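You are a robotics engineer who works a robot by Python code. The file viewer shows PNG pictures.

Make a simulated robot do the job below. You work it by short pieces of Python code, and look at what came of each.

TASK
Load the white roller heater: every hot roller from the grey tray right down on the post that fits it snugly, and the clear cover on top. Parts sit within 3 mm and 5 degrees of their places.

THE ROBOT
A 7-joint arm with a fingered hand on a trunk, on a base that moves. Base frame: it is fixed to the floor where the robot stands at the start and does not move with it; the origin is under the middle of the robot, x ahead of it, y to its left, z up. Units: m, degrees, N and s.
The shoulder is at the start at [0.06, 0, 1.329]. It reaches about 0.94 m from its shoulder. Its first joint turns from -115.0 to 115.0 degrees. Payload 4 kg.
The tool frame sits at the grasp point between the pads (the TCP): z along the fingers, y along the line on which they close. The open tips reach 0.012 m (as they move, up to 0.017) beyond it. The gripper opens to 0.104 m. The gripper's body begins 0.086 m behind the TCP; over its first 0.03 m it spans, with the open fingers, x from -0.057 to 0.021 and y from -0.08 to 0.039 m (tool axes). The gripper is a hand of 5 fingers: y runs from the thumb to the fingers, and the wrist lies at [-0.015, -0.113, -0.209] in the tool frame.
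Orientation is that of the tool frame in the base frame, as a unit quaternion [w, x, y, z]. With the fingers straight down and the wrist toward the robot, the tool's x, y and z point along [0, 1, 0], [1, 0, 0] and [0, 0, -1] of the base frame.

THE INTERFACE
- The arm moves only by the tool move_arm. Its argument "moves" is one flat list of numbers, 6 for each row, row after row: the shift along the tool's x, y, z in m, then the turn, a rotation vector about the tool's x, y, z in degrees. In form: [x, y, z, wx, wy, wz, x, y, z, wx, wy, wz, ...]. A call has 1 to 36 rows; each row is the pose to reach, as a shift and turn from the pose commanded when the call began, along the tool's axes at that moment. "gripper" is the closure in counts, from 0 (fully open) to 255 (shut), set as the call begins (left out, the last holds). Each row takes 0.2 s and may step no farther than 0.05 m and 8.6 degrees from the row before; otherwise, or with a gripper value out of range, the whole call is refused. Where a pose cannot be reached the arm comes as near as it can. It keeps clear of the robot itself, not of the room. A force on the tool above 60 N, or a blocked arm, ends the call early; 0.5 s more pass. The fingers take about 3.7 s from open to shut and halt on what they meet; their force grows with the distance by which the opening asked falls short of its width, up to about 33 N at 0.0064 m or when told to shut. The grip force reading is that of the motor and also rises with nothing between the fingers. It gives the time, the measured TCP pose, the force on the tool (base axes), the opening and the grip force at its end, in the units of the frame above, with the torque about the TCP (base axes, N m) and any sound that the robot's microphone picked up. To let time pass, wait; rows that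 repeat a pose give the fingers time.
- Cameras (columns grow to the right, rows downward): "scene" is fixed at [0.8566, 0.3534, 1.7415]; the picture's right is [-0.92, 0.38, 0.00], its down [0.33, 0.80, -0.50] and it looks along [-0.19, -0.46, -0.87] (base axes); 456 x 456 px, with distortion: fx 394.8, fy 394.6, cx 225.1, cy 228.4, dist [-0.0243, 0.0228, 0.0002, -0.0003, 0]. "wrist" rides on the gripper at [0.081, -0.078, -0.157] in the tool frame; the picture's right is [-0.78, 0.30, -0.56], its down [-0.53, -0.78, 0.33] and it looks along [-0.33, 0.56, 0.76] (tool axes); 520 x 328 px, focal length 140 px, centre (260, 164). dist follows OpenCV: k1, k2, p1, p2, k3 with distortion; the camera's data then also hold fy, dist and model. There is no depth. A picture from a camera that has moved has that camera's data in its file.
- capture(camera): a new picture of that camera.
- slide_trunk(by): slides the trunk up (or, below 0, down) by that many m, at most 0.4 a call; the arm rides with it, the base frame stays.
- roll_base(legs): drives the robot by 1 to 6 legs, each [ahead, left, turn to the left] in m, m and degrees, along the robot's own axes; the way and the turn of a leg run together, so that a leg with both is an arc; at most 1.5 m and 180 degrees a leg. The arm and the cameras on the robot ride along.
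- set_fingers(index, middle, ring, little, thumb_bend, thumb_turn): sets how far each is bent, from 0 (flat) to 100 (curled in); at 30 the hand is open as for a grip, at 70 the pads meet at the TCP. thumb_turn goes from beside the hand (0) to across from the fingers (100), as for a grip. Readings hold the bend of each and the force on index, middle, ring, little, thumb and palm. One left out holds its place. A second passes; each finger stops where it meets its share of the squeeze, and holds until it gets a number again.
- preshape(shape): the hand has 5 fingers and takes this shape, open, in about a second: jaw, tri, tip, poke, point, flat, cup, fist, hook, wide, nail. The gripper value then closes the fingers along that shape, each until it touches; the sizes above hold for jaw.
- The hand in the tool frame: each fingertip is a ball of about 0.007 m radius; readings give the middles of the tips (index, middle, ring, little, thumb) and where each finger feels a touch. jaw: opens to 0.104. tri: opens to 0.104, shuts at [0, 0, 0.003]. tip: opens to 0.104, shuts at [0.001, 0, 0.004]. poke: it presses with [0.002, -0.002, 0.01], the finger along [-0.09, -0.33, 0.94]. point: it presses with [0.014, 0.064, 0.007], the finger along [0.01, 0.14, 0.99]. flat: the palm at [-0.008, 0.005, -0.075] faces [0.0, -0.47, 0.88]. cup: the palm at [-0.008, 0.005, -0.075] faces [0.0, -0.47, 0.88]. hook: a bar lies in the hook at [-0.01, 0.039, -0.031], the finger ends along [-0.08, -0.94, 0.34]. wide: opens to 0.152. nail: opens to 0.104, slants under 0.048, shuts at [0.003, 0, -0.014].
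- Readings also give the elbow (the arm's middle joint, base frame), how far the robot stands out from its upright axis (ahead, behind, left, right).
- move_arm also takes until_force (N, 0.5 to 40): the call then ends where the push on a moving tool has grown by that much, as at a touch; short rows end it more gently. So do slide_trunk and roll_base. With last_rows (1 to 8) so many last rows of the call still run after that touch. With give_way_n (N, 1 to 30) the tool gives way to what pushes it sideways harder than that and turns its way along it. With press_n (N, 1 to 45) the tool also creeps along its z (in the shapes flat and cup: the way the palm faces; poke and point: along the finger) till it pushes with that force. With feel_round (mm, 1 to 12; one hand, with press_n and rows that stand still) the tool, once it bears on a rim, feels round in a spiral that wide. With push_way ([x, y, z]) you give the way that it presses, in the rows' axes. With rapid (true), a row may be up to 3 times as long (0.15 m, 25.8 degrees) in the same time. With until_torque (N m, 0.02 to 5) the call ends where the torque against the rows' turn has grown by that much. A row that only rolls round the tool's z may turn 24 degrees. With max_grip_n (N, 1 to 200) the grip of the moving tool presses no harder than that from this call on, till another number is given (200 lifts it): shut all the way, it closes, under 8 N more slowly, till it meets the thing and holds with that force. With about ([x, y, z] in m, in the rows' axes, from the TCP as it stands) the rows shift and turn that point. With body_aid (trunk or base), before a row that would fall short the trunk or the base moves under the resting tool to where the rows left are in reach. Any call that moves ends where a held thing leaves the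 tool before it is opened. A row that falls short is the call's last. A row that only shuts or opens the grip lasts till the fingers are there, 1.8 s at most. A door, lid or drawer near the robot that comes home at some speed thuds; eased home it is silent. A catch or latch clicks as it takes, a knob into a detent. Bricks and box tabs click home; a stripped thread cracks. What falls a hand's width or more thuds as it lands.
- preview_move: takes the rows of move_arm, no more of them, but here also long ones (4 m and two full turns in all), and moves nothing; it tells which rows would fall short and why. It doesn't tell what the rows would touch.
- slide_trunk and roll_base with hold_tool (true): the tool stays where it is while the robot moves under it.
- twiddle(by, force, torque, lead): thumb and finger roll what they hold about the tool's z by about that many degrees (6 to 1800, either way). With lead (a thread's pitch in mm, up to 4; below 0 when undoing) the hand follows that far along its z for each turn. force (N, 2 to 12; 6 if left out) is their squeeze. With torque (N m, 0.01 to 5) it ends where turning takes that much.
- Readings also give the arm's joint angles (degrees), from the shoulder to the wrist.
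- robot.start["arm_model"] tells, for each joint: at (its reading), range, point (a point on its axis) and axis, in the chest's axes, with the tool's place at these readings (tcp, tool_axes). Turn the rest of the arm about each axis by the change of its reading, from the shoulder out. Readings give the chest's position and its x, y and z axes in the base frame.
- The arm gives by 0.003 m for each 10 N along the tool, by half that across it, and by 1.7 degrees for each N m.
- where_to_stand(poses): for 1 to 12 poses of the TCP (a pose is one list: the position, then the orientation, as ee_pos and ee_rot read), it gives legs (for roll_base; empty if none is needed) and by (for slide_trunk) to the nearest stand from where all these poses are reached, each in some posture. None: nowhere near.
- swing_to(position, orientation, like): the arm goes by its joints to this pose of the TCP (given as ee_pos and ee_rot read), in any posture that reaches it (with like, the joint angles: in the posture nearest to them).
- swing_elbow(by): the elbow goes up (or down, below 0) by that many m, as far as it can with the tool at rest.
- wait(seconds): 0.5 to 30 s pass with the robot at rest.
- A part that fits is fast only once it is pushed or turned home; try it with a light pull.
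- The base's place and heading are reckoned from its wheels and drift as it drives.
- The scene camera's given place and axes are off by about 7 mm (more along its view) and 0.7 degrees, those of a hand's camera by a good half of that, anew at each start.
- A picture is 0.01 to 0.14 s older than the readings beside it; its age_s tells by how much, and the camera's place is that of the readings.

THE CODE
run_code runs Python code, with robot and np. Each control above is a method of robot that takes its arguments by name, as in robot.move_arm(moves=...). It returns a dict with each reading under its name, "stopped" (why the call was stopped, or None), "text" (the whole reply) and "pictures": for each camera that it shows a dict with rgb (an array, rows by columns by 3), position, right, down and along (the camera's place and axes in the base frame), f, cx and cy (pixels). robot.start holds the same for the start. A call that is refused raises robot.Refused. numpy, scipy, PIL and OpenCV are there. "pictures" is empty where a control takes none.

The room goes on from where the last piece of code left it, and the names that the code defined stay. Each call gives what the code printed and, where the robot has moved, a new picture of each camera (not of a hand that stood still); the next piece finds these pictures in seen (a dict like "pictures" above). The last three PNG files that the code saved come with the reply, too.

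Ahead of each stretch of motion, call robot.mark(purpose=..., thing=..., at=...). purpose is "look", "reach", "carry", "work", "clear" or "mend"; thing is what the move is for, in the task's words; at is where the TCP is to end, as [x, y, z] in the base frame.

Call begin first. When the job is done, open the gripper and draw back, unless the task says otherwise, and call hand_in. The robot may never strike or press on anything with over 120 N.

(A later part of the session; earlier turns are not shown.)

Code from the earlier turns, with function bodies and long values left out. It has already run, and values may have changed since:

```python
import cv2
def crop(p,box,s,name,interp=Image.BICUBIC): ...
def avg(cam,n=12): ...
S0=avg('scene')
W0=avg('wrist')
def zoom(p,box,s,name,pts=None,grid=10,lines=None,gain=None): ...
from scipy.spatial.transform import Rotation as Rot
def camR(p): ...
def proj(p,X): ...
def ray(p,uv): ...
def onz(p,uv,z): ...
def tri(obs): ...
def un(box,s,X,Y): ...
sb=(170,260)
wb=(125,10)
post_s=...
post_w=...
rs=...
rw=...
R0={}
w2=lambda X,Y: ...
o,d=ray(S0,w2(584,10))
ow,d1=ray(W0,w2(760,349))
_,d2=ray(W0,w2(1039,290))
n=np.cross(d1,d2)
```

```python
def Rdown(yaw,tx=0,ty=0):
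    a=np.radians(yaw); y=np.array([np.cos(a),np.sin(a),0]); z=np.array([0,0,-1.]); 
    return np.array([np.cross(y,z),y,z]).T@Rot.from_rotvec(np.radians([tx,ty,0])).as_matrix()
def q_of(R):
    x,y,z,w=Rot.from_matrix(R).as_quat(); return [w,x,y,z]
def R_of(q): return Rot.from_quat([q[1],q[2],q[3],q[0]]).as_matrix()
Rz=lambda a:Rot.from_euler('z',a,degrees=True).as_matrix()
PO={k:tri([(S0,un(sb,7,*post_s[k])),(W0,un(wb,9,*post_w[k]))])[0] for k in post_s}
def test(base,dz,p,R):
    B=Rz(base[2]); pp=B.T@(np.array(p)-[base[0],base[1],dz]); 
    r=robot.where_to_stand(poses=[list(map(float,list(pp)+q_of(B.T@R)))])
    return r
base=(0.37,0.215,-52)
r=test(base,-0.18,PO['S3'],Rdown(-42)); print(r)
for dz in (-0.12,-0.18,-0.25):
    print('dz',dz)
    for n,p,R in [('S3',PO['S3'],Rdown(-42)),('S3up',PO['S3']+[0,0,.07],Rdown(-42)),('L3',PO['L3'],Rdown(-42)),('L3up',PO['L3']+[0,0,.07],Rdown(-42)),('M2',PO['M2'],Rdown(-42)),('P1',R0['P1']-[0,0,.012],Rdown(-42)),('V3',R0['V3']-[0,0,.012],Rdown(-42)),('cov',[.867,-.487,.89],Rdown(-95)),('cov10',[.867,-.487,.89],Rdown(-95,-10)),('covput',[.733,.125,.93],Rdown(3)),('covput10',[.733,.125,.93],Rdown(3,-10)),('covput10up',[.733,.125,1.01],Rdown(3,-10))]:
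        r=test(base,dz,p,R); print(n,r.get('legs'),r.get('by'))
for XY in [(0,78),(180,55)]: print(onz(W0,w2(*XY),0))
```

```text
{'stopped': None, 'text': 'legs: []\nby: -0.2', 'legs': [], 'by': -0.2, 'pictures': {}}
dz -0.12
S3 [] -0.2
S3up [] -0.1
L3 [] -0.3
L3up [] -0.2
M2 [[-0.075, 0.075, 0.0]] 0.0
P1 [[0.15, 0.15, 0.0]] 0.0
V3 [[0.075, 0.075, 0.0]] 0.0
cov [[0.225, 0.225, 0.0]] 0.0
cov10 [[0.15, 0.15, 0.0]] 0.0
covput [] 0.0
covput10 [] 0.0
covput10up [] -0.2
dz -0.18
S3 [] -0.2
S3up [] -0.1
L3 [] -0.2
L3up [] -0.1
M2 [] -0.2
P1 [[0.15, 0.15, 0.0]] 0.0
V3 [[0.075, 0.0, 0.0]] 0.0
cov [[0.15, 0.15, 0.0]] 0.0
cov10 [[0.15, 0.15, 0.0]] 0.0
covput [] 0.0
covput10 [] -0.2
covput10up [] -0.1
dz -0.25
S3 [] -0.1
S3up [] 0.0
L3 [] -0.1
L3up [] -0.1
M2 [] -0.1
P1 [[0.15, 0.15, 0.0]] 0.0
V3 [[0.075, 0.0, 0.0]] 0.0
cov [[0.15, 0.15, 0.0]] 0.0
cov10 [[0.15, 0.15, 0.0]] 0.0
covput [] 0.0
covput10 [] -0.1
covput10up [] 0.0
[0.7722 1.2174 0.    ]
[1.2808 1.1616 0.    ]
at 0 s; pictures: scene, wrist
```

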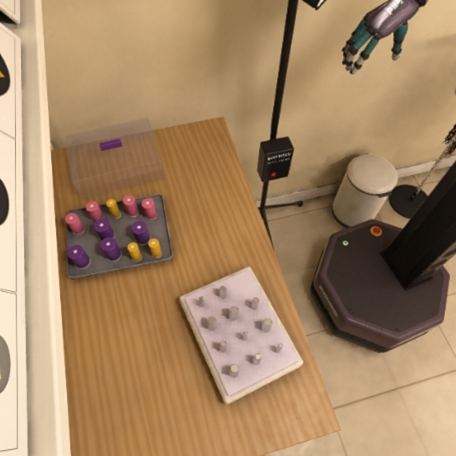

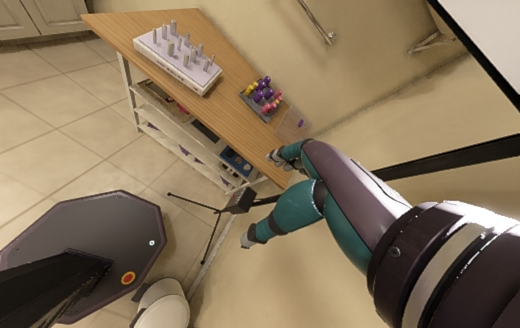

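```python
st=robot.start
p_now=np.array(st['ee_pos']); R_now=R_of(st['ee_rot'])
def row(p0,R0_,p,R): return list(R0_.T@(np.array(p)-p0))+list(np.degrees(Rot.from_matrix(R0_.T@R).as_rotvec()))
def prev(base,dz,poses):
    B=Rz(base[2]); rows=row(p_now,R_now,[0.55,0.05,1.15],Rdown(10))
    for p,R in poses:
        rows+=row(p_now,R_now,B.T@(np.array(p)-[base[0],base[1],dz]),B.T@R)
    return robot.preview_move(moves=[float(v) for v in rows])
base=(0.37,0.215,-52)
for dz in (-0.2,-0.3):
    print('dz',dz)
    for n,p,R in [('S3',PO['S3'],Rdown(-42)),('S3up',PO['S3']+[0,0,.07],Rdown(-42)),('L3',PO['L3'],Rdown(-42)),('L3up',PO['L3']+[0,0,.07],Rdown(-42)),('M2',PO['M2'],Rdown(-42)),('P1',R0['P1']-[0,0,.012],Rdown(-42)),('V3',R0['V3']-[0,0,.012],Rdown(-42)),('cov',[.867,-.487,.89],Rdown(-95)),('cov10',[.867,-.487,.89],Rdown(-95,-10)),('covput',[.733,.125,.93],Rdown(3)),('covput10',[.733,.125,.93],Rdown(3,-10)),('covput10up',[.733,.125,1.01],Rdown(3,-10))]:
        r=prev(base,dz,[(p,R)]); 
        w=np.array(p)+R@[-0.015,-0.113,-0.209]; sh=np.array([base[0],base[1],1.329+dz])+Rz(base[2])@[0.06,0,0]
        print(n,round(np.linalg.norm(w-sh),3),r['text'].replace('\n',' | '))
```

```text
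dz -0.2
S3 0.203 would fall short: row 2 (row 2: the arm would meet the robot's body; short by 0.056 m and 0.0 degrees; the last pose is in reach with the trunk moved by -0.05 m; with body_aid the robot looks for a place from which the rows are in reach) | fingertips at the last pose, as now bent (base frame): [[0.251, 0.251, 1.091], [0.255, 0.234, 1.09], [0.258, 0.217, 1.094], [0.258, 0.202, 1.114], [0.137, 0.224, 1.092]]
S3up 0.207 every row is in reach | fingertips at the last pose, as now bent (base frame): [[0.251, 0.251, 1.161], [0.255, 0.234, 1.16], [0.258, 0.217, 1.164], [0.258, 0.202, 1.184], [0.137, 0.225, 1.162]]
L3 0.184 would fall short: row 2 (row 2: the arm would meet the robot's body; short by 0.021 m and 0.0 degrees; the last pose is in reach with the trunk moved by -0.05 m; with body_aid the robot looks for a place from which the rows are in reach) | fingertips at the last pose, as now bent (base frame): [[0.297, 0.218, 1.093], [0.301, 0.202, 1.092], [0.304, 0.185, 1.096], [0.304, 0.17, 1.115], [0.183, 0.192, 1.094]]
L3up 0.188 every row is in reach | fingertips at the last pose, as now bent (base frame): [[0.297, 0.218, 1.163], [0.301, 0.202, 1.162], [0.304, 0.185, 1.166], [0.304, 0.17, 1.185], [0.183, 0.192, 1.164]]
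M2 0.181 every row is in reach | fingertips at the last pose, as now bent (base frame): [[0.343, 0.186, 1.092], [0.347, 0.169, 1.091], [0.35, 0.152, 1.095], [0.35, 0.137, 1.114], [0.229, 0.159, 1.093]]
P1 0.669 every row is in reach | fingertips at the last pose, as now bent (base frame): [[0.87, 0.213, 1.047], [0.874, 0.196, 1.046], [0.877, 0.18, 1.05], [0.878, 0.165, 1.069], [0.756, 0.187, 1.048]]
V3 0.62 every row is in reach | fingertips at the last pose, as now bent (base frame): [[0.795, 0.284, 1.048], [0.799, 0.268, 1.047], [0.802, 0.251, 1.051], [0.803, 0.236, 1.07], [0.681, 0.258, 1.049]]
cov 0.707 would fall short: row 2 (row 2: joint 4 at its end (1 is at the shoulder); short by 0.007 m and 1.0 degrees; no clear posture reaches the last pose from here; it does with the base 0.1 m ahead and 0.0 to the left; it does with the tool turned by [22.0, -20.0, 0.0] degrees about the base axes; with body_aid the robot looks for a place from which the rows are in reach) | fingertips at the last pose, as now bent (base frame): [[0.906, -0.075, 1.087], [0.895, -0.088, 1.086], [0.883, -0.101, 1.09], [0.871, -0.11, 1.109], [0.816, 0.0, 1.088]]
cov10 0.685 every row is in reach | fingertips at the last pose, as now bent (base frame): [[0.905, -0.075, 1.097], [0.895, -0.088, 1.096], [0.882, -0.1, 1.1], [0.868, -0.108, 1.118], [0.817, -0.001, 1.077]]
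covput 0.223 every row is in reach | fingertips at the last pose, as now bent (base frame): [[0.323, 0.282, 1.126], [0.337, 0.273, 1.125], [0.351, 0.263, 1.129], [0.362, 0.253, 1.148], [0.26, 0.183, 1.127]]
covput10 0.191 every row is in reach | fingertips at the last pose, as now bent (base frame): [[0.322, 0.282, 1.136], [0.337, 0.273, 1.135], [0.35, 0.263, 1.139], [0.36, 0.25, 1.157], [0.261, 0.184, 1.117]]
covput10up 0.203 every row is in reach | fingertips at the last pose, as now bent (base frame): [[0.322, 0.282, 1.216], [0.337, 0.273, 1.215], [0.35, 0.263, 1.219], [0.36, 0.25, 1.237], [0.261, 0.184, 1.197]]
dz -0.3
S3 0.215 would fall short: row 2 (row 2: joint 1 at its end (1 is at the shoulder); short by 0.163 m and 0.0 degrees; another posture of the arm reaches the last pose; with body_aid the robot looks for a place from which the rows are in reach) | fingertips at the last pose, as now bent (base frame): [[0.251, 0.251, 1.191], [0.255, 0.234, 1.19], [0.258, 0.218, 1.194], [0.258, 0.203, 1.214], [0.137, 0.225, 1.192]]
S3up 0.249 every row is in reach | fingertips at the last pose, as now bent (base frame): [[0.251, 0.251, 1.261], [0.255, 0.235, 1.26], [0.258, 0.218, 1.264], [0.258, 0.203, 1.284], [0.137, 0.225, 1.262]]
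L3 0.198 would fall short: row 2 (row 2: joint 1 at its end (1 is at the shoulder); short by 0.117 m and 0.0 degrees; another posture of the arm reaches the last pose; with body_aid the robot looks for a place from which the rows are in reach) | fingertips at the last pose, as now bent (base frame): [[0.297, 0.219, 1.193], [0.301, 0.202, 1.192], [0.304, 0.185, 1.196], [0.304, 0.17, 1.215], [0.183, 0.192, 1.194]]
L3up 0.234 would fall short: row 2 (row 2: joint 2 at its end (1 is at the shoulder); short by 0.012 m and 0.0 degrees; another posture of the arm reaches the last pose; with body_aid the robot looks for a place from which the rows are in reach) | fingertips at the last pose, as now bent (base frame): [[0.297, 0.219, 1.263], [0.301, 0.202, 1.262], [0.304, 0.185, 1.266], [0.304, 0.17, 1.285], [0.183, 0.193, 1.264]]
M2 0.195 every row is in reach | fingertips at the last pose, as now bent (base frame): [[0.343, 0.186, 1.192], [0.347, 0.169, 1.191], [0.35, 0.153, 1.195], [0.35, 0.138, 1.214], [0.229, 0.16, 1.193]]
P1 0.666 every row is in reach | fingertips at the last pose, as now bent (base frame): [[0.87, 0.213, 1.147], [0.874, 0.197, 1.146], [0.877, 0.18, 1.15], [0.878, 0.165, 1.169], [0.756, 0.187, 1.148]]
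V3 0.618 every row is in reach | fingertips at the last pose, as now bent (base frame): [[0.795, 0.285, 1.148], [0.799, 0.268, 1.147], [0.802, 0.251, 1.151], [0.803, 0.236, 1.17], [0.681, 0.259, 1.149]]
cov 0.71 would fall short: row 2 (row 2: joint 4 at its end (1 is at the shoulder); short by 0.009 m and 1.0 degrees; no clear posture reaches the last pose from here; it does with the base 0.1 m ahead and 0.0 to the left; it does with the tool turned by [22.0, -20.0, 0.0] degrees about the base axes; with body_aid the robot looks for a place from which the rows are in reach) | fingertips at the last pose, as now bent (base frame): [[0.906, -0.075, 1.187], [0.895, -0.088, 1.186], [0.883, -0.101, 1.19], [0.871, -0.11, 1.209], [0.816, 0.0, 1.188]]
cov10 0.684 every row is in reach | fingertips at the last pose, as now bent (base frame): [[0.905, -0.075, 1.197], [0.895, -0.088, 1.196], [0.882, -0.1, 1.2], [0.868, -0.107, 1.218], [0.817, 0.0, 1.177]]
covput 0.249 every row is in reach | fingertips at the last pose, as now bent (base frame): [[0.323, 0.282, 1.226], [0.337, 0.273, 1.225], [0.351, 0.264, 1.229], [0.362, 0.254, 1.248], [0.26, 0.183, 1.227]]
covput10 0.21 every row is in reach | fingertips at the last pose, as now bent (base frame): [[0.322, 0.282, 1.236], [0.337, 0.273, 1.235], [0.35, 0.263, 1.239], [0.36, 0.25, 1.257], [0.261, 0.184, 1.217]]
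covput10up 0.254 every row is in reach | fingertips at the last pose, as now bent (base frame): [[0.322, 0.282, 1.316], [0.337, 0.273, 1.315], [0.35, 0.263, 1.319], [0.36, 0.25, 1.337], [0.261, 0.184, 1.297]]
at 0 s; pictures: scene, wrist
```

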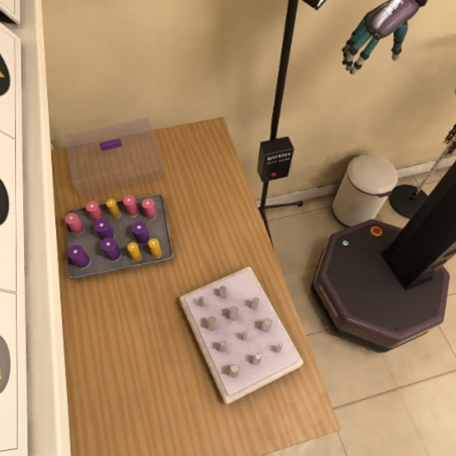

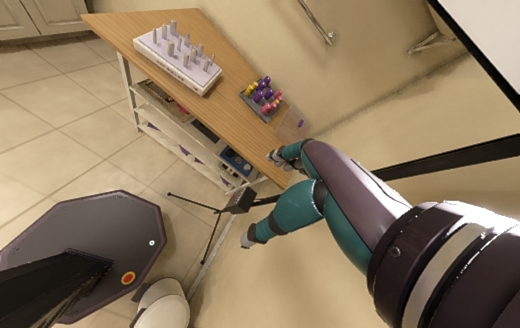

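```python
def show(r,keys=('stopped','time_s','ee_pos','ee_rot','contact_force','wrist_torque','grip_width','finger_force','finger forces','joint angles')):
    print({k:r.get(k) for k in keys})
robot.mark(purpose='reach',thing='hot rollers on the grey tray',at=[0.32,-0.12,0.97])
r=robot.slide_trunk(by=-0.18); show(r)
W1=avg('wrist',6); r1=r
f=0.55
r=robot.roll_base(legs=[[0.2447*f,0.3725*f,-52*f]]); print(r['text'])
W2=avg('wrist',6); S2=avg('scene',4); r2=r
zoom(W1,(0,0,520,328),2,'a.png',grid=50); zoom(W2,(0,0,520,328),2,'b.png',grid=50); zoom(S2,(0,0,456,456),2,'c.png',grid=50)
```

```text
{'stopped': None, 'time_s': 2.7, 'ee_pos': [0.2381, -0.2482, 0.9702], 'ee_rot': [-0.001, 0.707, 0.707, 0.001], 'contact_force': [-0.6, -0.9, 0.4], 'wrist_torque': [-0.01, 0.0, 0.02], 'grip_width': 0.1039, 'finger_force': 0.0, 'finger forces': [0.1, 0.1, 0.1, 0.1, 0.0, 0.1], 'joint angles': [81.3, 16.6, 5.6, 134.4, -115.6, -38.5, 48.5]}
time_s: 4.9
ee_pos: [0.2628, -0.1693, 0.9689]
ee_rot: [0.0, 0.863, 0.505, 0.0]
contact_force: [0.0, -0.2, -0.5]
wrist_torque: [0.04, 0.0, -0.02]
grip_width: 0.1039
finger_force: 0.0
shape: jaw
bend: [30.0, 30.0, 30.0, 30.0, 30.0, 97.0]
finger forces: [0.0, 0.1, 0.1, 0.0, 0.0, 0.1]
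fingertips: [[0.0054, 0.0582, 0.0027], [-0.0116, 0.0588, 0.0041], [-0.0279, 0.0587, -0.0002], [-0.0432, 0.0571, -0.0192], [0.0001, -0.0593, 0.0023]]
joint angles: [81.3, 16.7, 5.6, 134.4, -115.4, -38.4, 48.3]
elbow: [0.1901, 0.0396, 1.4875]
trunk travel left (down, up): [-0.73, 0.26]
robot x, y, heading: [0.1768, 0.1653, -29.3]
stands out: [0.315, 0.276, 0.276, 0.321]
chest position: [0.1765, 0.1632, 1.1491]
chest axes: [[0.8709, -0.4914, -0.0003], [0.4914, 0.8709, 0.0001], [0.0003, -0.0002, 1.0]]
at 5 s; pictures: scene, wrist, a.png, b.png, c.png
```

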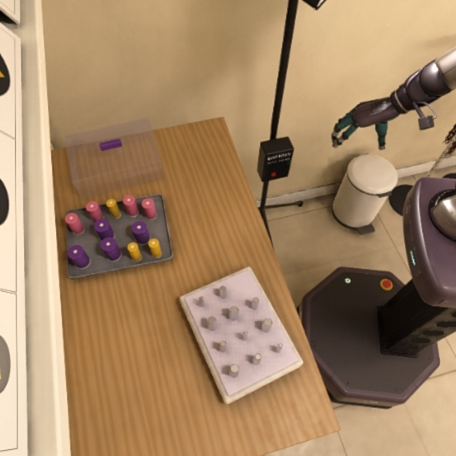

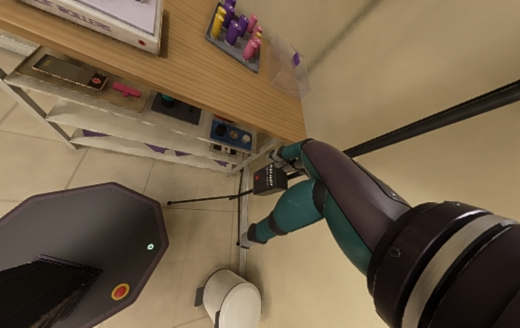

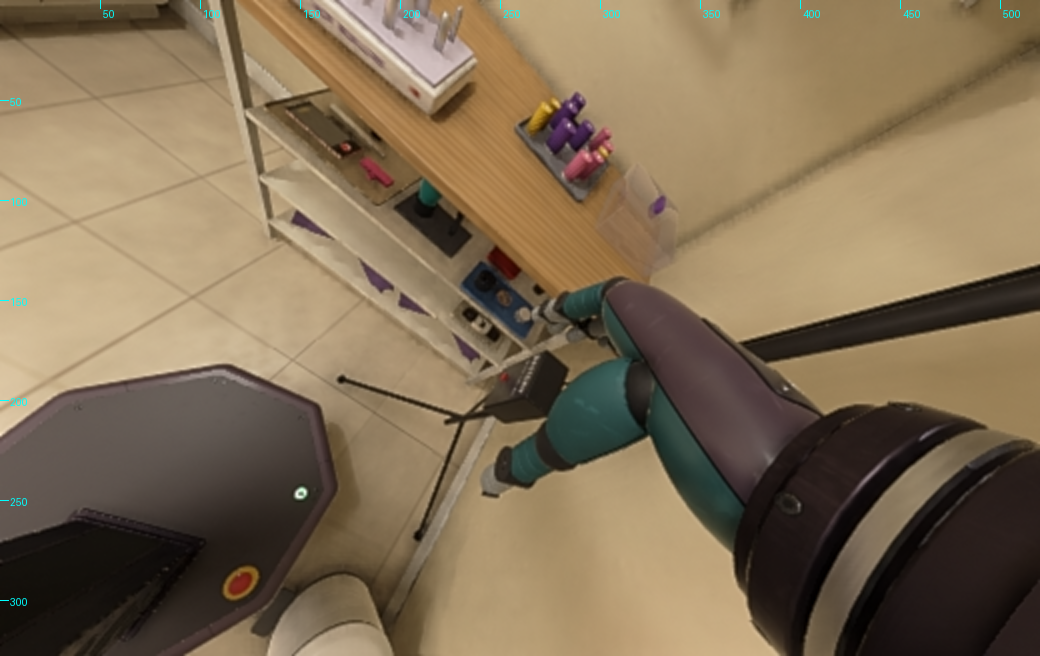

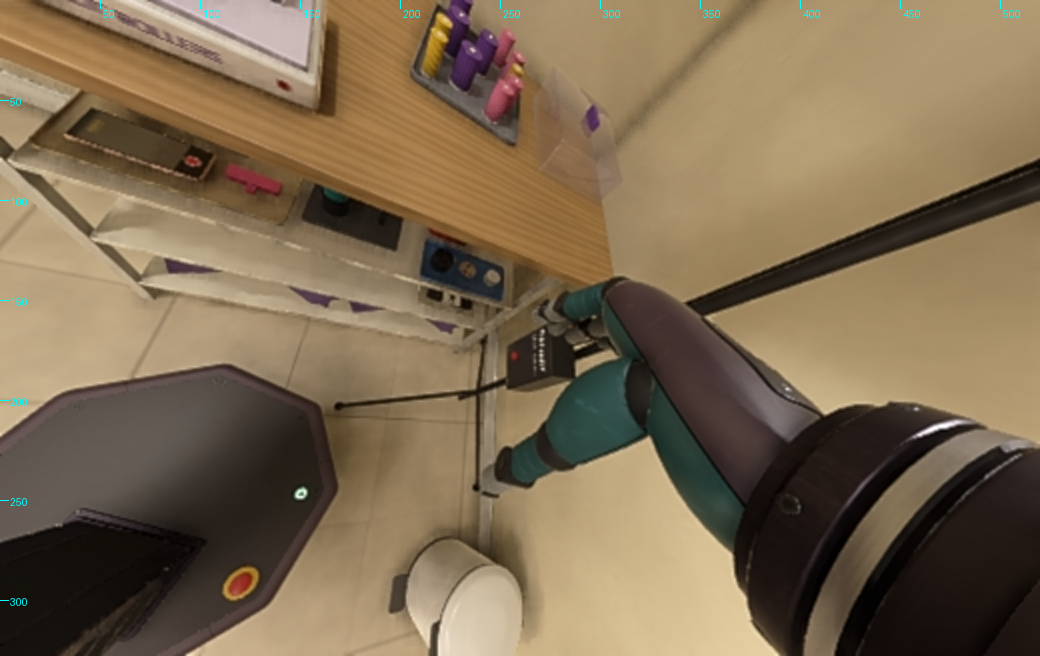

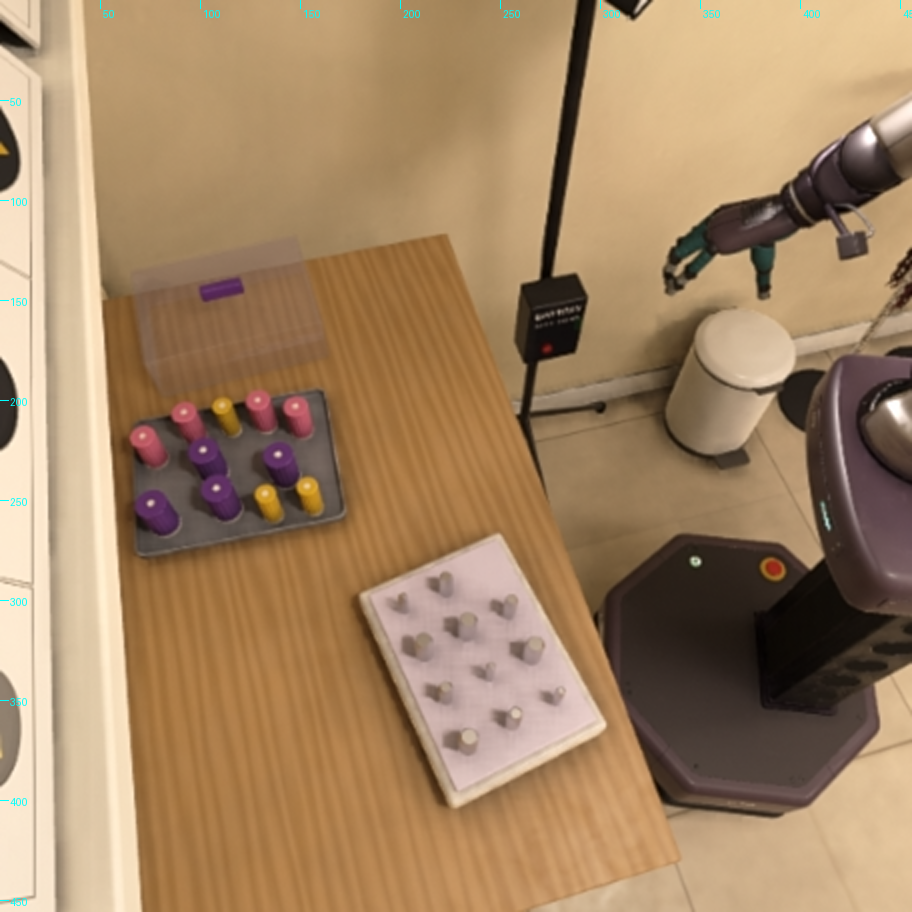

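```python
print('foot',onz(W1,w2(341,378),0.01),onz(W2,w2(338,406),0.01))
print('legs',onz(W2,w2(152,297),0),onz(W2,w2(460,350),0),tri([(W0,w2(278,263)),(W1,w2(272,238)),(W2,w2(152,297))]))
print('shelf',tri([(W0,w2(259,174)),(W1,w2(247,110)),(W2,w2(10,160))]))
B=Rz(-29.4)
for XY in [(828,360),(806,450),(820,550),(850,605),(900,612)]: print('chest',B.T@(onz(S2,w2(*XY),1.04)-[0.1765,0.1632,0]))
for XY in [(225,364),(320,403),(338,484),(268,607),(60,393)]: print('base',B.T@(onz(W2,w2(*XY),0.225)-[0.1765,0.1632,0]))
print('rail end',tri([(W0,w2(662,70)),(W1,w2(968,2))]))
print('corner of room')
for p,a,b in [(W0,(700,232),(930,108)),(W1,(700,235),(1030,50)),(W2,(630,130),(750,10))]:
    o,d=ray(p,w2(*a)); o,d2=ray(p,w2(*b)); print(o,d[:2]/np.linalg.norm(d[:2]),d2[:2]/np.linalg.norm(d2[:2]))
```

```text
foot [ 0.3787 -0.0998  0.01  ] [ 0.3635 -0.1073  0.01  ]
legs [0.6888 0.3471 0.    ] [ 0.5752 -0.5467  0.    ] (array([0.679 , 0.3361, 0.0368]), [array([-0.2439,  0.7786]), array([ 0.0552, -0.1918]), array([-0.3697, -0.9262])])
shelf (array([0.6656, 0.3223, 0.5195]), [array([0.2587, 0.751 ]), array([-0.1759,  0.1811]), array([-1.7465, -1.7473])])
chest [ 0.1484 -0.0779  1.04  ]
chest [0.1847 0.0436 1.04  ]
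chest [0.1825 0.1562 1.04  ]
chest [0.1606 0.2094 1.04  ]
chest [0.1153 0.2107 1.04  ]
base [0.2539 0.1043 0.225 ]
base [ 0.2591 -0.1084  0.225 ]
base [ 0.1131 -0.2516  0.225 ]
base [-0.1131 -0.2592  0.225 ]
base [0.1037 0.255  0.225 ]
rail end (array([ 0.4426, -0.2554,  1.2334]), [array([-4.6188, 44.2761]), array([  61.9853, -113.1835])])
corner of room
[ 0.1618 -0.1649  1.3051] [ 0.8427 -0.5383] [ 0.8365 -0.5479]
[ 0.1607 -0.1654  1.1255] [ 0.8391 -0.5439] [ 0.8387 -0.5446]
[ 0.2348 -0.0598  1.1254] [ 0.7506 -0.6607] [ 0.7483 -0.6634]
at 5 s; pictures: none, as the robot has not moved
```

```python
def leg_to(cur,tg):
    d=Rz(cur[2]).T@np.array([tg[0]-cur[0],tg[1]-cur[1],0]); th=tg[2]-cur[2]
    v=Rz(-th/2)@d/np.sinc(th/360); return [float(v[0]),float(v[1]),float(th)]
robot.mark(purpose='reach',thing='hot rollers on the grey tray',at=[0.378,-0.13,0.97])
r=robot.roll_base(legs=[leg_to(r2['robot x, y, heading'],(0.354,0.212,-40))]); print(r['text'])
W3=avg('wrist',6); S3=avg('scene',4); r3=r
zoom(W3,(0,0,520,328),2,'b.png',grid=50); zoom(S3,(0,0,456,456),2,'c.png',grid=50)
```

```text
time_s: 6.3
ee_pos: [0.3771, -0.1302, 0.9687]
ee_rot: [0.0, 0.909, 0.418, -0.002]
contact_force: [0.6, 0.5, 0.3]
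wrist_torque: [0.03, -0.02, 0.01]
grip_width: 0.1039
finger_force: 0.0
shape: jaw
bend: [30.0, 30.0, 30.0, 30.0, 30.0, 97.0]
finger forces: [0.0, 0.0, 0.1, 0.0, 0.1, 0.1]
fingertips: [[0.0054, 0.0582, 0.0027], [-0.0116, 0.0588, 0.0041], [-0.0279, 0.0587, -0.0002], [-0.0432, 0.0571, -0.0192], [0.0001, -0.0593, 0.0023]]
joint angles: [81.4, 16.8, 5.6, 134.4, -115.5, -38.4, 48.3]
elbow: [0.3462, 0.0875, 1.4847]
trunk travel left (down, up): [-0.73, 0.26]
robot x, y, heading: [0.3503, 0.2145, -40.7]
stands out: [0.317, 0.276, 0.276, 0.319]
chest position: [0.3579, 0.2113, 1.1487]
chest axes: [[0.7594, -0.6507, -0.0027], [0.6507, 0.7594, -0.0022], [0.0035, -0.0001, 1.0]]
at 6 s; pictures: scene, wrist, b.png, c.png
```

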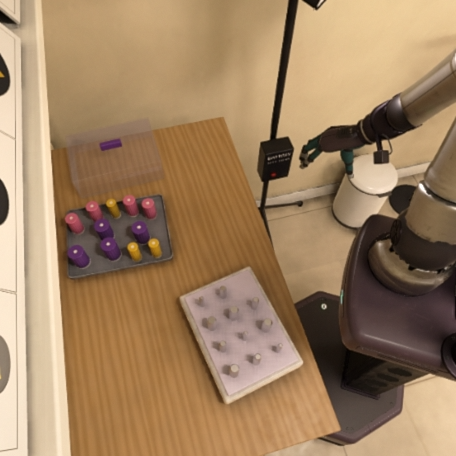

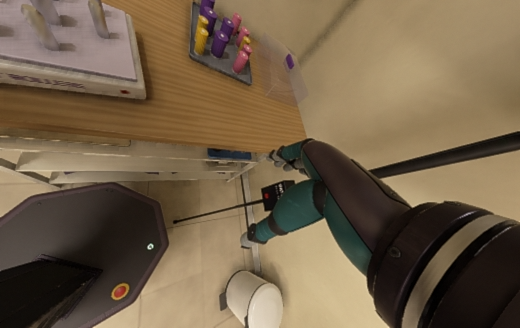

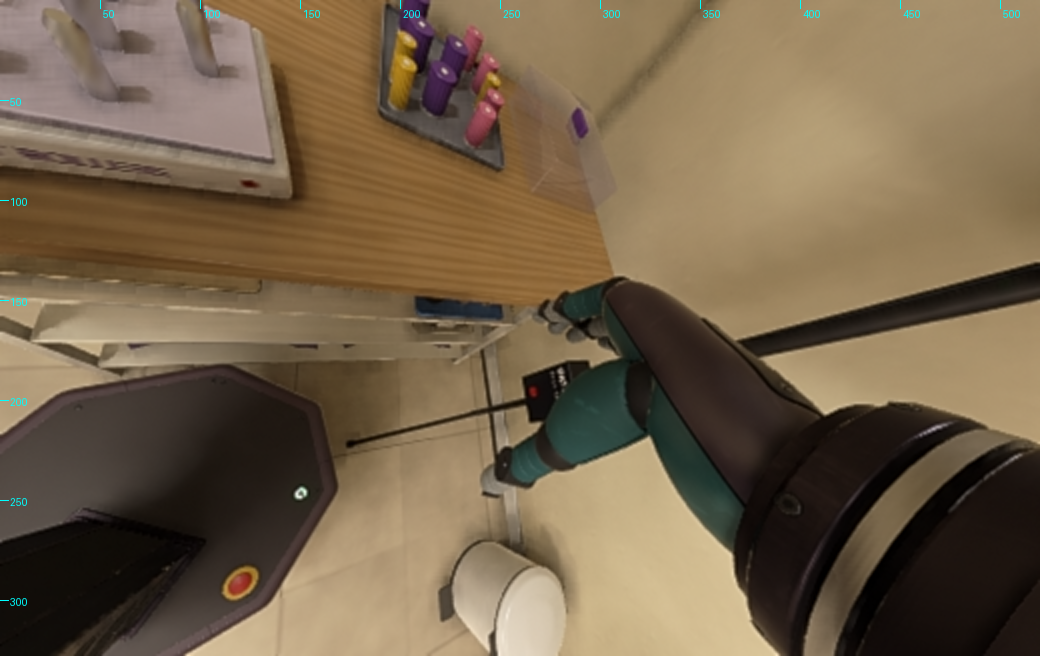

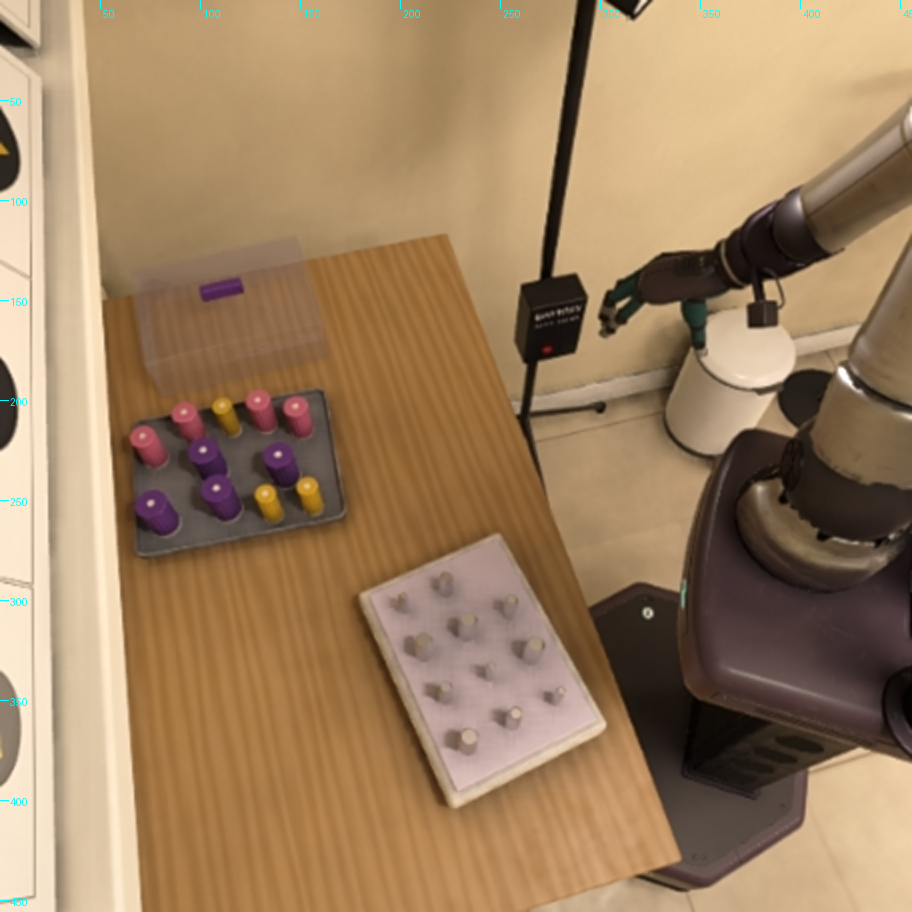

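```python
robot.mark(purpose='reach',thing='hot rollers on the grey tray',at=[0.66,-0.10,0.98])
r=robot.preshape(shape='tri'); print(r['text'])
print(W3['position'],W3['along'])
W3b=avg('wrist',6); print(W3b['position'],W3b['along'])
print(robot.capture(camera='wrist')['text'])
zoom(W3b,(200,110,400,280),5,'b.png',grid=20)
```

```text
time_s: 7.2
ee_pos: [0.3742, -0.1301, 0.9689]
ee_rot: [0.0, 0.908, 0.418, 0.0]
contact_force: [-0.3, -0.4, 0.0]
wrist_torque: [-0.01, 0.04, -0.02]
grip_width: 0.1021
finger_force: 0.1
shape: tri
bend: [31.0, 30.0, 93.0, 92.0, 30.0, 97.0]
finger forces: [0.1, 0.0, 0.0, 0.0, 0.0, 0.0]
fingertips: [[0.009, 0.0584, 0.0024], [-0.0087, 0.0589, 0.0043], [-0.0253, -0.0059, -0.0526], [-0.0379, -0.0094, -0.0558], [0.0001, -0.0593, 0.0023]]
joint angles: [81.3, 16.7, 5.6, 134.4, -115.4, -38.4, 48.3]
elbow: [0.3462, 0.0875, 1.4847]
trunk travel left (down, up): [-0.73, 0.26]
robot x, y, heading: [0.3502, 0.2145, -40.7]
stands out: [0.315, 0.276, 0.276, 0.322]
chest position: [0.3535, 0.2116, 1.1484]
chest axes: [[0.7594, -0.6507, -0.0003], [0.6507, 0.7594, 0.0002], [0.0001, -0.0003, 1.0]]
[ 0.3712 -0.0171  1.1253] [ 0.2015 -0.6144 -0.7628]
[ 0.3679 -0.0187  1.1257] [ 0.2028 -0.6161 -0.7611]
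taken
at 7 s; pictures: scene, wrist, b.png
```

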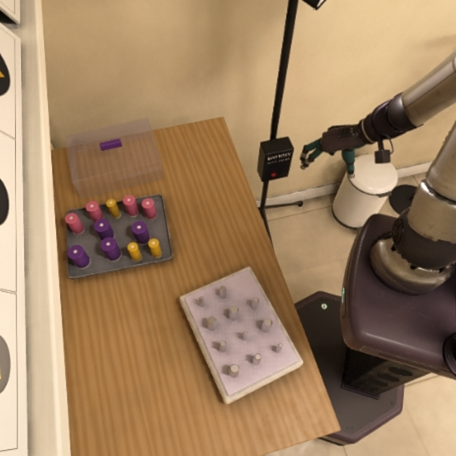

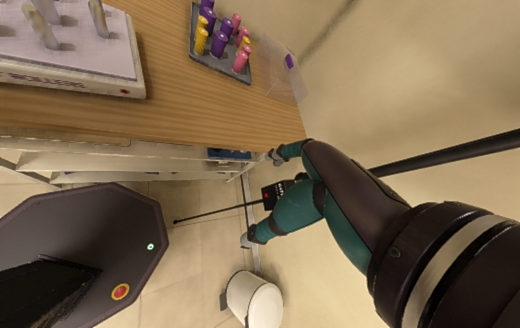

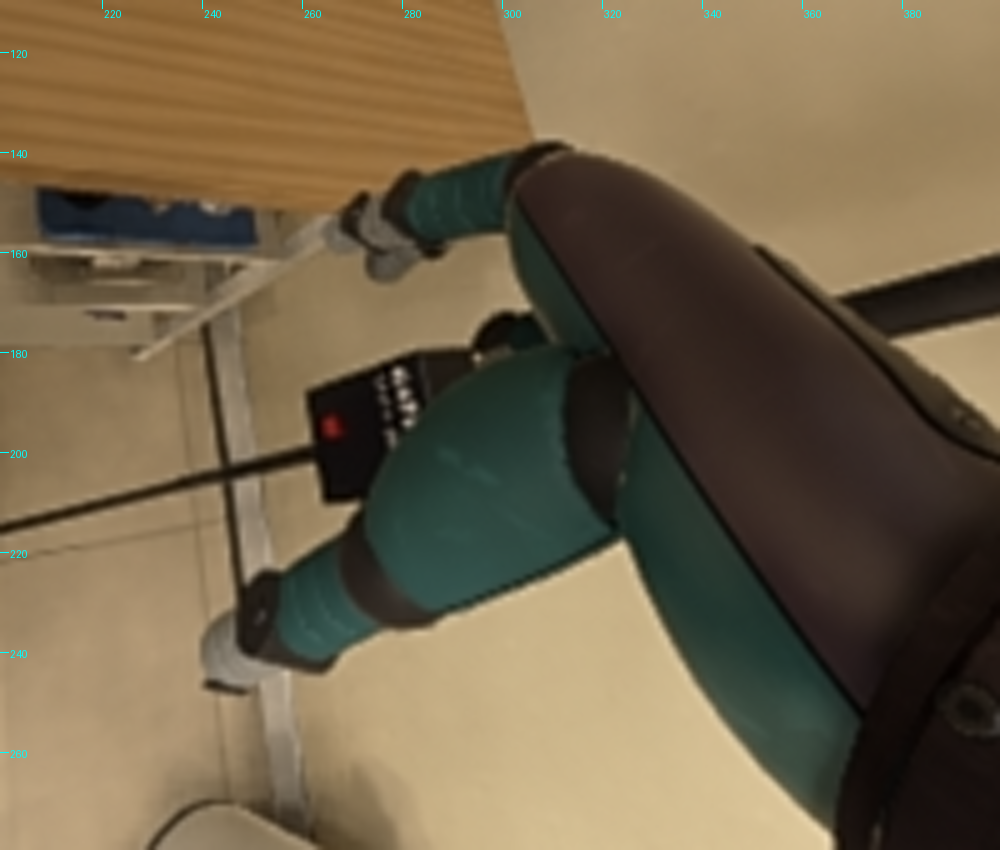

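```python
from scipy.spatial.transform import Slerp
RAD={'Y':0.013,'P':0.016,'V':0.019}
def clear(c,Rr,yaw,others,gap=0.006):
    R=Rdown(yaw); m=1
    for x,s in((0.009,1),(-0.009,1),(0,-1)):
        for e,rr in((0,0.0075),(0.007,0.009)):
            q=np.array(c)+R@[x,s*(Rr+0.007+gap+e),0]
            for o,Ro in others: m=min(m,np.linalg.norm((q-o)[:2])-Ro-rr)
    return m
order=['Y3','Y2','V2','P4','P3','Y1','V4','V1','V3','P2','P1']
yaws=list(range(-150,1,10)); print('   ',yaws)
for i,k in enumerate(order):
    print(k,[int(1000*min(.099,clear(R0[k],RAD[k[0]],y,[(R0[o],RAD[o[0]]) for o in order[i+1:]]))) for y in yaws])
class St: pass
C=St(); C.p=np.array(r['ee_pos']); C.R=R_of(r['ee_rot']); C.last=r
LOG=[]
def mkpath(wps,vmax=0.045,wmax=7.5,acc=0.018,blend=0.03,p0=None,R0_=None):
    ps=[C.p if p0 is None else p0]+[np.array(w[0],float) for w in wps]; Rs=[C.R if R0_ is None else R0_]+[w[1] for w in wps]
    L=[max(np.linalg.norm(ps[i+1]-ps[i]),np.degrees(Rot.from_matrix(Rs[i].T@Rs[i+1]).magnitude())*vmax/wmax,1e-5) for i in range(len(wps))]
    s=np.r_[0,np.cumsum(L)]; tot=s[-1]; sl=Slerp(s,Rot.from_matrix(Rs)); ps=np.array(ps)
    pos=lambda u:np.array([np.interp(u,s,ps[:,j]) for j in range(3)]).T
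    n=1
    while True:
        v=np.minimum(vmax,acc*np.minimum(np.arange(n)+.6,n-np.arange(n)-.65))
        if v.sum()>=tot: break
        n+=1
    out=[]
    for u in np.cumsum(v)*tot/v.sum():
        u=min(u,tot); b=min(blend,u,tot-u); uu=np.clip(np.linspace(u-b,u+b,15),0,tot)
        out.append((pos(uu).mean(0),sl(uu).mean().as_matrix()))
    return out
def rows_of(path): return [float(v) for p,R in path for v in row(C.p,C.R,p,R)]
def run(path,check=True,**kw):
    rows=rows_of(path)
    if check:
        t=robot.preview_move(moves=rows)['text']
        if not t.startswith('every row'): raise Exception(t)
    r=robot.move_arm(moves=rows,**kw)
    if r['stopped'] or 'press_n' in kw or 'give_way_n' in kw:
        C.p=np.array(r['ee_pos']); C.R=path[-1][1] if Rot.from_matrix(path[-1][1].T@R_of(r['ee_rot'])).magnitude()<0.015 else R_of(r['ee_rot'])
    else: C.p,C.R=path[-1]
    C.last=r; LOG.append({k:v for k,v in r.items() if k!='pictures'})
    print('t',r['time_s'],'stop',r['stopped'],'pos',r['ee_pos'],'dev mm',np.round(1000*(np.array(r['ee_pos'])-path[-1][0]),1),'deg',np.round(np.degrees(Rot.from_matrix(R_of(r['ee_rot'])@path[-1][1].T).as_rotvec()),2),'F',r['contact_force'],'w',r['grip_width'],'ff',r['finger forces'],'q',r['joint angles'],{k:v for k,v in r.items() if k not in robot.start})
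    return r
def go(wps,vmax=0.045,acc=0.018,blend=0.03,**kw): return run(mkpath(wps,vmax=vmax,acc=acc,blend=blend),**kw)
VW=[]
def look(n=8):
    w=avg('wrist',n); w['r']={k:v for k,v in C.last.items() if k!='pictures'}; w['cmd']=(C.p.copy(),C.R.copy()); VW.append(w); return w
look()
go([([0.62,-0.08,0.98],Rdown(-45))],gripper=110); w=look(); print(C.last['fingertips'],C.last['elbow'])
zoom(w,(0,0,520,328),2,'b.png',grid=50)
```

```text
[-150, -140, -130, -120, -110, -100, -90, -80, -70, -60, -50, -40, -30, -20, -10, 0]
Y3 [12, 17, 15, 10, 4, 1, -1, -1, 1, -1, -1, 0, -3, -3, 0, -3]
Y2 [-2, -4, -3, -2, -4, -4, -1, 3, 7, 3, 1, 1, 3, 1, 1, 3]
V2 [14, 11, 12, 12, 11, 13, 16, 21, 28, 32, 31, 30, 27, 22, 20, 19]
P4 [25, 30, 32, 27, 22, 16, 10, 4, -1, -6, -8, -6, -6, -8, -5, -1]
P3 [6, 13, 19, 24, 28, 27, 22, 16, 11, 5, 0, -6, -11, -12, -9, -12]
Y1 [9, 13, 11, 11, 12, 16, 20, 16, 10, 4, 0, -5, -7, -7, -4, -7]
V4 [17, 10, 3, -2, -6, -8, -6, -7, -7, -4, 0, 7, 14, 13, 14, 14]
V1 [26, 25, 18, 12, 7, 5, 5, 6, 4, 5, 9, 14, 21, 21, 23, 27]
V3 [52, 47, 42, 39, 38, 39, 38, 38, 39, 43, 48, 53, 60, 67, 73, 79]
P2 [2, 6, 12, 18, 24, 30, 36, 39, 33, 28, 22, 16, 10, 4, 0, -1]
P1 [99, 99, 99, 99, 99, 99, 99, 99, 99, 99, 99, 99, 99, 99, 99, 99]
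t 10.1 stop None pos [0.62, -0.0814, 0.9801] dev mm [ 0.  -1.4  0.1] deg [-0.09  0.21  0.43] F [-0.4, -0.1, 0.5] w 0.0573 ff [0.1, 0.1, 0.0, 0.0, 0.0, 0.0] q [28.4, 9.4, 14.5, 141.8, -28.5, -8.4, 18.9] {"joints allow a turn about the tool's z of": [0.0, 0.0]}
[[0.0094, 0.0359, 0.0045], [-0.0093, 0.0358, 0.0031], [-0.0248, -0.008, -0.0554], [-0.0362, -0.0088, -0.0622], [-0.0003, -0.0369, 0.0029]] [0.4202, 0.12, 1.4956]
at 10 s; pictures: scene, wrist, b.png
```

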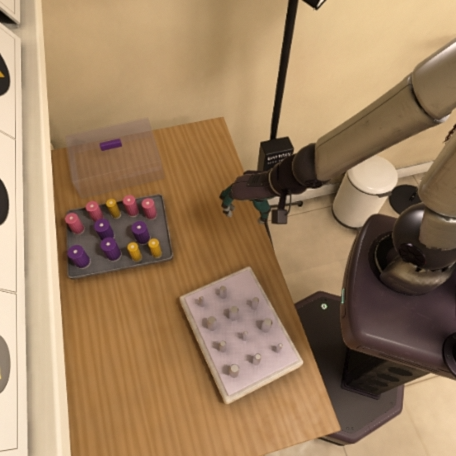

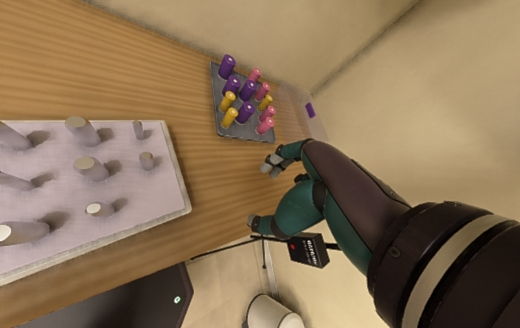

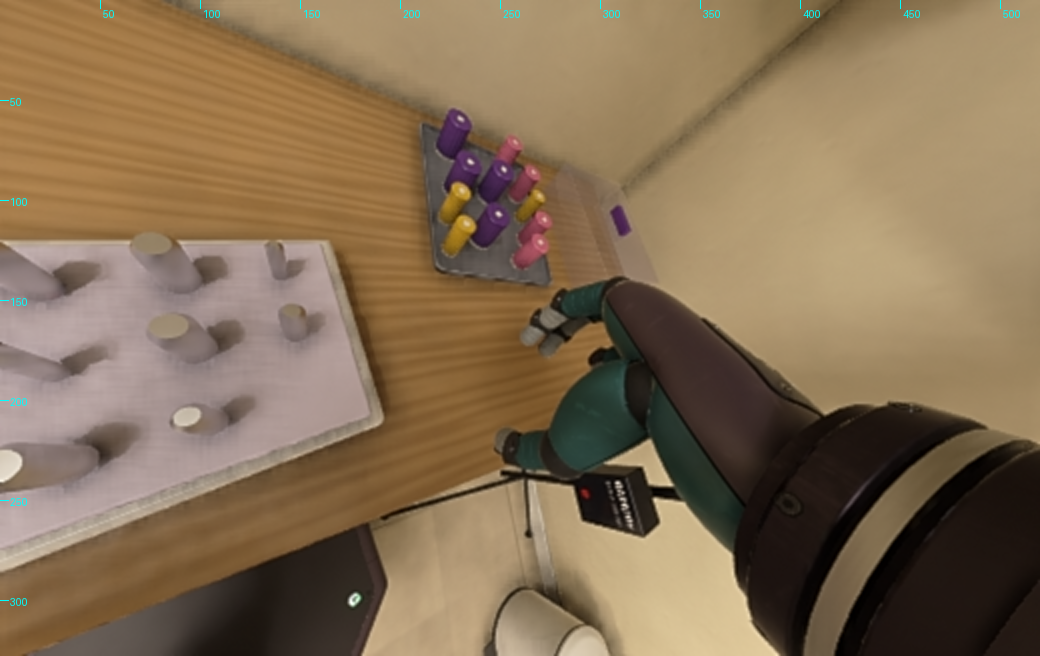

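```python
robot.mark(purpose='reach',thing='yellow hot roller',at=[0.84,-0.16,0.91])
print(robot.preview_move(moves=rows_of(mkpath([([0.74,-0.125,0.96],Rdown(-85)),([0.835,-0.16,0.915],Rdown(-132))])))['text'])
go([([0.74,-0.125,0.96],Rdown(-85))],gripper=150); w=look(); print(C.last['fingertips'],C.last['elbow'])
zoom(w,(0,0,520,328),2,'b.png',grid=50,pts=proj(w,np.array(list(R0.values())+list(PO.values()))))
```

```text
every row is in reach
fingertips at the last pose, as now bent (base frame): [[0.817, -0.193, 0.911], [0.804, -0.181, 0.912], [0.821, -0.138, 0.97], [0.813, -0.13, 0.977], [0.859, -0.132, 0.912]]
t 12.5 stop None pos [0.7396, -0.1249, 0.9604] dev mm [-0.4  0.1  0.4] deg [-0.01  0.34  0.04] F [-0.3, -0.5, -0.2] w 0.0419 ff [0.0, 0.0, 0.0, 0.1, 0.0, 0.0] q [-62.1, 53.1, -67.8, 116.8, 51.4, 20.8, 14.0] {"joints allow a turn about the tool's z of": [160.0, -20.0]}
[[0.0093, 0.0274, 0.0025], [-0.0097, 0.029, 0.0038], [-0.0248, -0.008, -0.0554], [-0.0377, -0.0079, -0.0623], [-0.0001, -0.0296, 0.0035]] [0.6583, 0.2746, 1.3597]
at 12 s; pictures: scene, wrist, b.png
```

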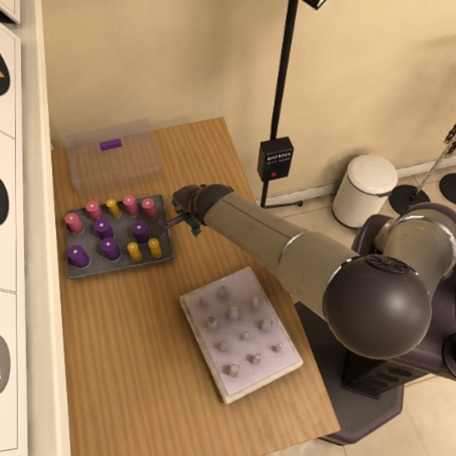

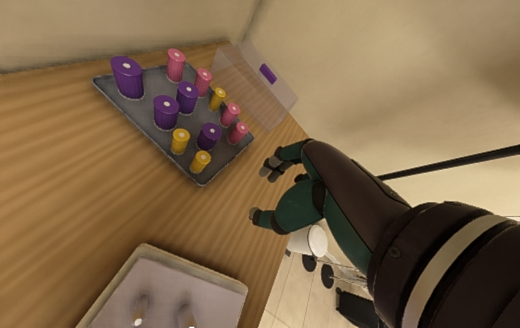

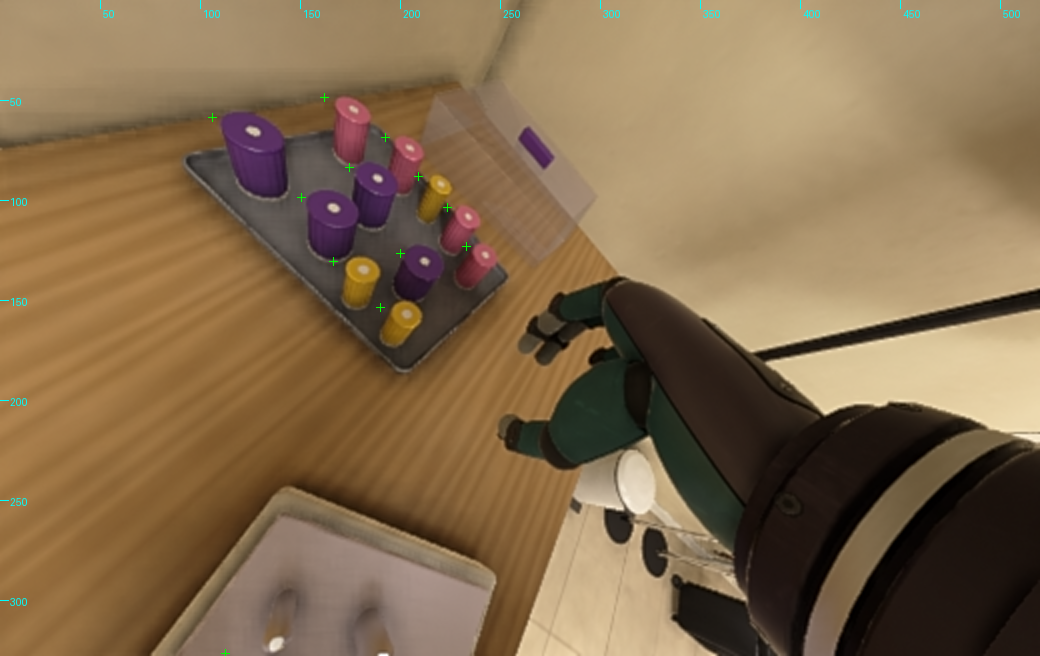

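```python
def dot(p,uv,k,rad=2.5):
    a=p['f32']; ch={'Y':a[...,2]+.3*a[...,1],'P':a[...,1]+.3*a[...,2],'V':a[...,1]}[k[0]]
    u,v=uv
    for it in range(12):
        n=int(rad*2+2); x0=int(round(u))-n; y0=int(round(v))-n
        if x0<0 or y0<0: return None
        w=ch[y0:y0+2*n+1,x0:x0+2*n+1]; yy,xx=np.mgrid[y0:y0+w.shape[0],x0:x0+w.shape[1]]
        d=np.hypot(xx-u,yy-v); m=np.clip(rad+.5-d,0,1)
        lo=np.percentile(w[d<rad+.5],15); hi=w[d<rad].max()
        g=np.clip(w-(lo+.3*(hi-lo)),0,None)*m
        u,v=(g*xx).sum()/g.sum(),(g*yy).sum()/g.sum()
    return np.array([u,v])
d1={'V3':(461,119),'P1':(514,143),'V4':(470,161),'V1':(504,168),'P2':(532,173),'Y2':(461,189),'Y1':(538,197),'V2':(498,211),'P3':(543,219),'Y3':(466,223),'P4':(540,243)}
d2={'V3':(253,131),'P1':(353,109),'V4':(333,208),'V1':(377,178),'P2':(409,148),'Y2':(363,269),'Y1':(441,184),'V2':(424,261),'P3':(468,216),'Y3':(406,314),'P4':(485,254)}
VW[1]['obs']={k:dot(VW[1],w2(*v),k,2) for k,v in d1.items()}
VW[2]['obs']={k:dot(VW[2],w2(*v),k,{'V':5,'P':3.5,'Y':3}[k[0]]) for k,v in d2.items()}
S0['obs']={k:dot(S0,un((55,185),8,*v),k,3) for k,v in rs.items()}
R1={}
for k in d1:
    X,e=tri([(VW[i],VW[i]['obs'][k]) for i in (1,2)]); R1[k]=X; print(k,X,X-R0[k],e)
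for w in VW+[W0]:
    rr=w.get('r',robot.start); Rt=R_of(rr['ee_rot']); print(Rt.T@(w['position']-rr['ee_pos']),(Rt.T@camR(w)).T.ravel(), camR(w).T@(np.array(rr['ee_pos'])-w['position']))
zoom(VW[1],(200,45,330,150),8,'a.png',pts=VW[1]['obs'].values())
zoom(VW[2],(85,35,305,195),5,'b.png',pts=VW[2]['obs'].values())
zoom(VW[1],(0,105,200,295),5,'c.png')
```

```text
V3 [ 1.0148 -0.2163  0.8678] [-0.0218 -0.0137  0.0035] [array([-0.6497, -0.1125]), array([ 1.2051, -0.4081])]
P1 [ 1.0042 -0.32    0.8669] [-0.0221 -0.0144  0.0037] [array([-0.4468,  0.0812]), array([ 0.581 , -0.4551])]
V4 [ 0.9346 -0.2055  0.8671] [-0.0209 -0.0123  0.0029] [array([-0.6663, -0.0579]), array([ 0.987 , -0.4999])]
V1 [ 0.9365 -0.2678  0.8662] [-0.0213 -0.0147  0.0017] [array([-0.5054,  0.048 ]), array([ 0.6472, -0.4443])]
P2 [ 0.9451 -0.3352  0.8673] [-0.0225 -0.013   0.0042] [array([-0.4642,  0.113 ]), array([ 0.5369, -0.4686])]
Y2 [ 0.8802 -0.1732  0.8678] [-0.0205 -0.0116  0.0022] [array([-0.8234, -0.0919]), array([ 1.1272, -0.6228])]
Y1 [ 0.8953 -0.3257  0.8673] [-0.0218 -0.0134  0.0048] [array([-0.5365,  0.1271]), array([ 0.5911, -0.5048])]
V2 [ 0.8489 -0.2219  0.8672] [-0.0208 -0.0119  0.0017] [array([-0.5664,  0.0322]), array([ 0.6562, -0.4567])]
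P3 [ 0.8483 -0.3149  0.8671] [-0.0231 -0.0096  0.0045] [array([-0.441 ,  0.1027]), array([ 0.4634, -0.3904])]
Y3 [ 0.8285 -0.1626  0.8676] [-0.0204 -0.0097  0.0033] [array([-0.7523, -0.05  ]), array([ 0.9039, -0.5871])]
P4 [ 0.8051 -0.2846  0.8675] [-0.0222 -0.0105  0.0021] [array([-0.4213,  0.0831]), array([ 0.4295, -0.3459])]
[ 0.0805 -0.0772 -0.1568] [-0.7759  0.295  -0.5576 -0.5339 -0.778   0.3313 -0.3361  0.5547  0.7611] [-0.0022  0.0349  0.1893]
[ 0.0816 -0.0787 -0.1561] [-0.7775  0.2931 -0.5565 -0.5326 -0.7774  0.3347 -0.3345  0.5566  0.7605] [-0.0004  0.0345  0.1898]
[ 0.084  -0.0782 -0.1564] [-0.7762  0.2968 -0.5562 -0.5346 -0.7776  0.3311 -0.3342  0.5543  0.7623] [0.0014 0.0359 0.1906]
[ 0.0825 -0.0767 -0.1561] [-0.775   0.2961 -0.5584 -0.5354 -0.7769  0.3311 -0.3358  0.5556  0.7606] [-0.0005  0.0363  0.189 ]
at 12 s; pictures: a.png, b.png, c.png
```

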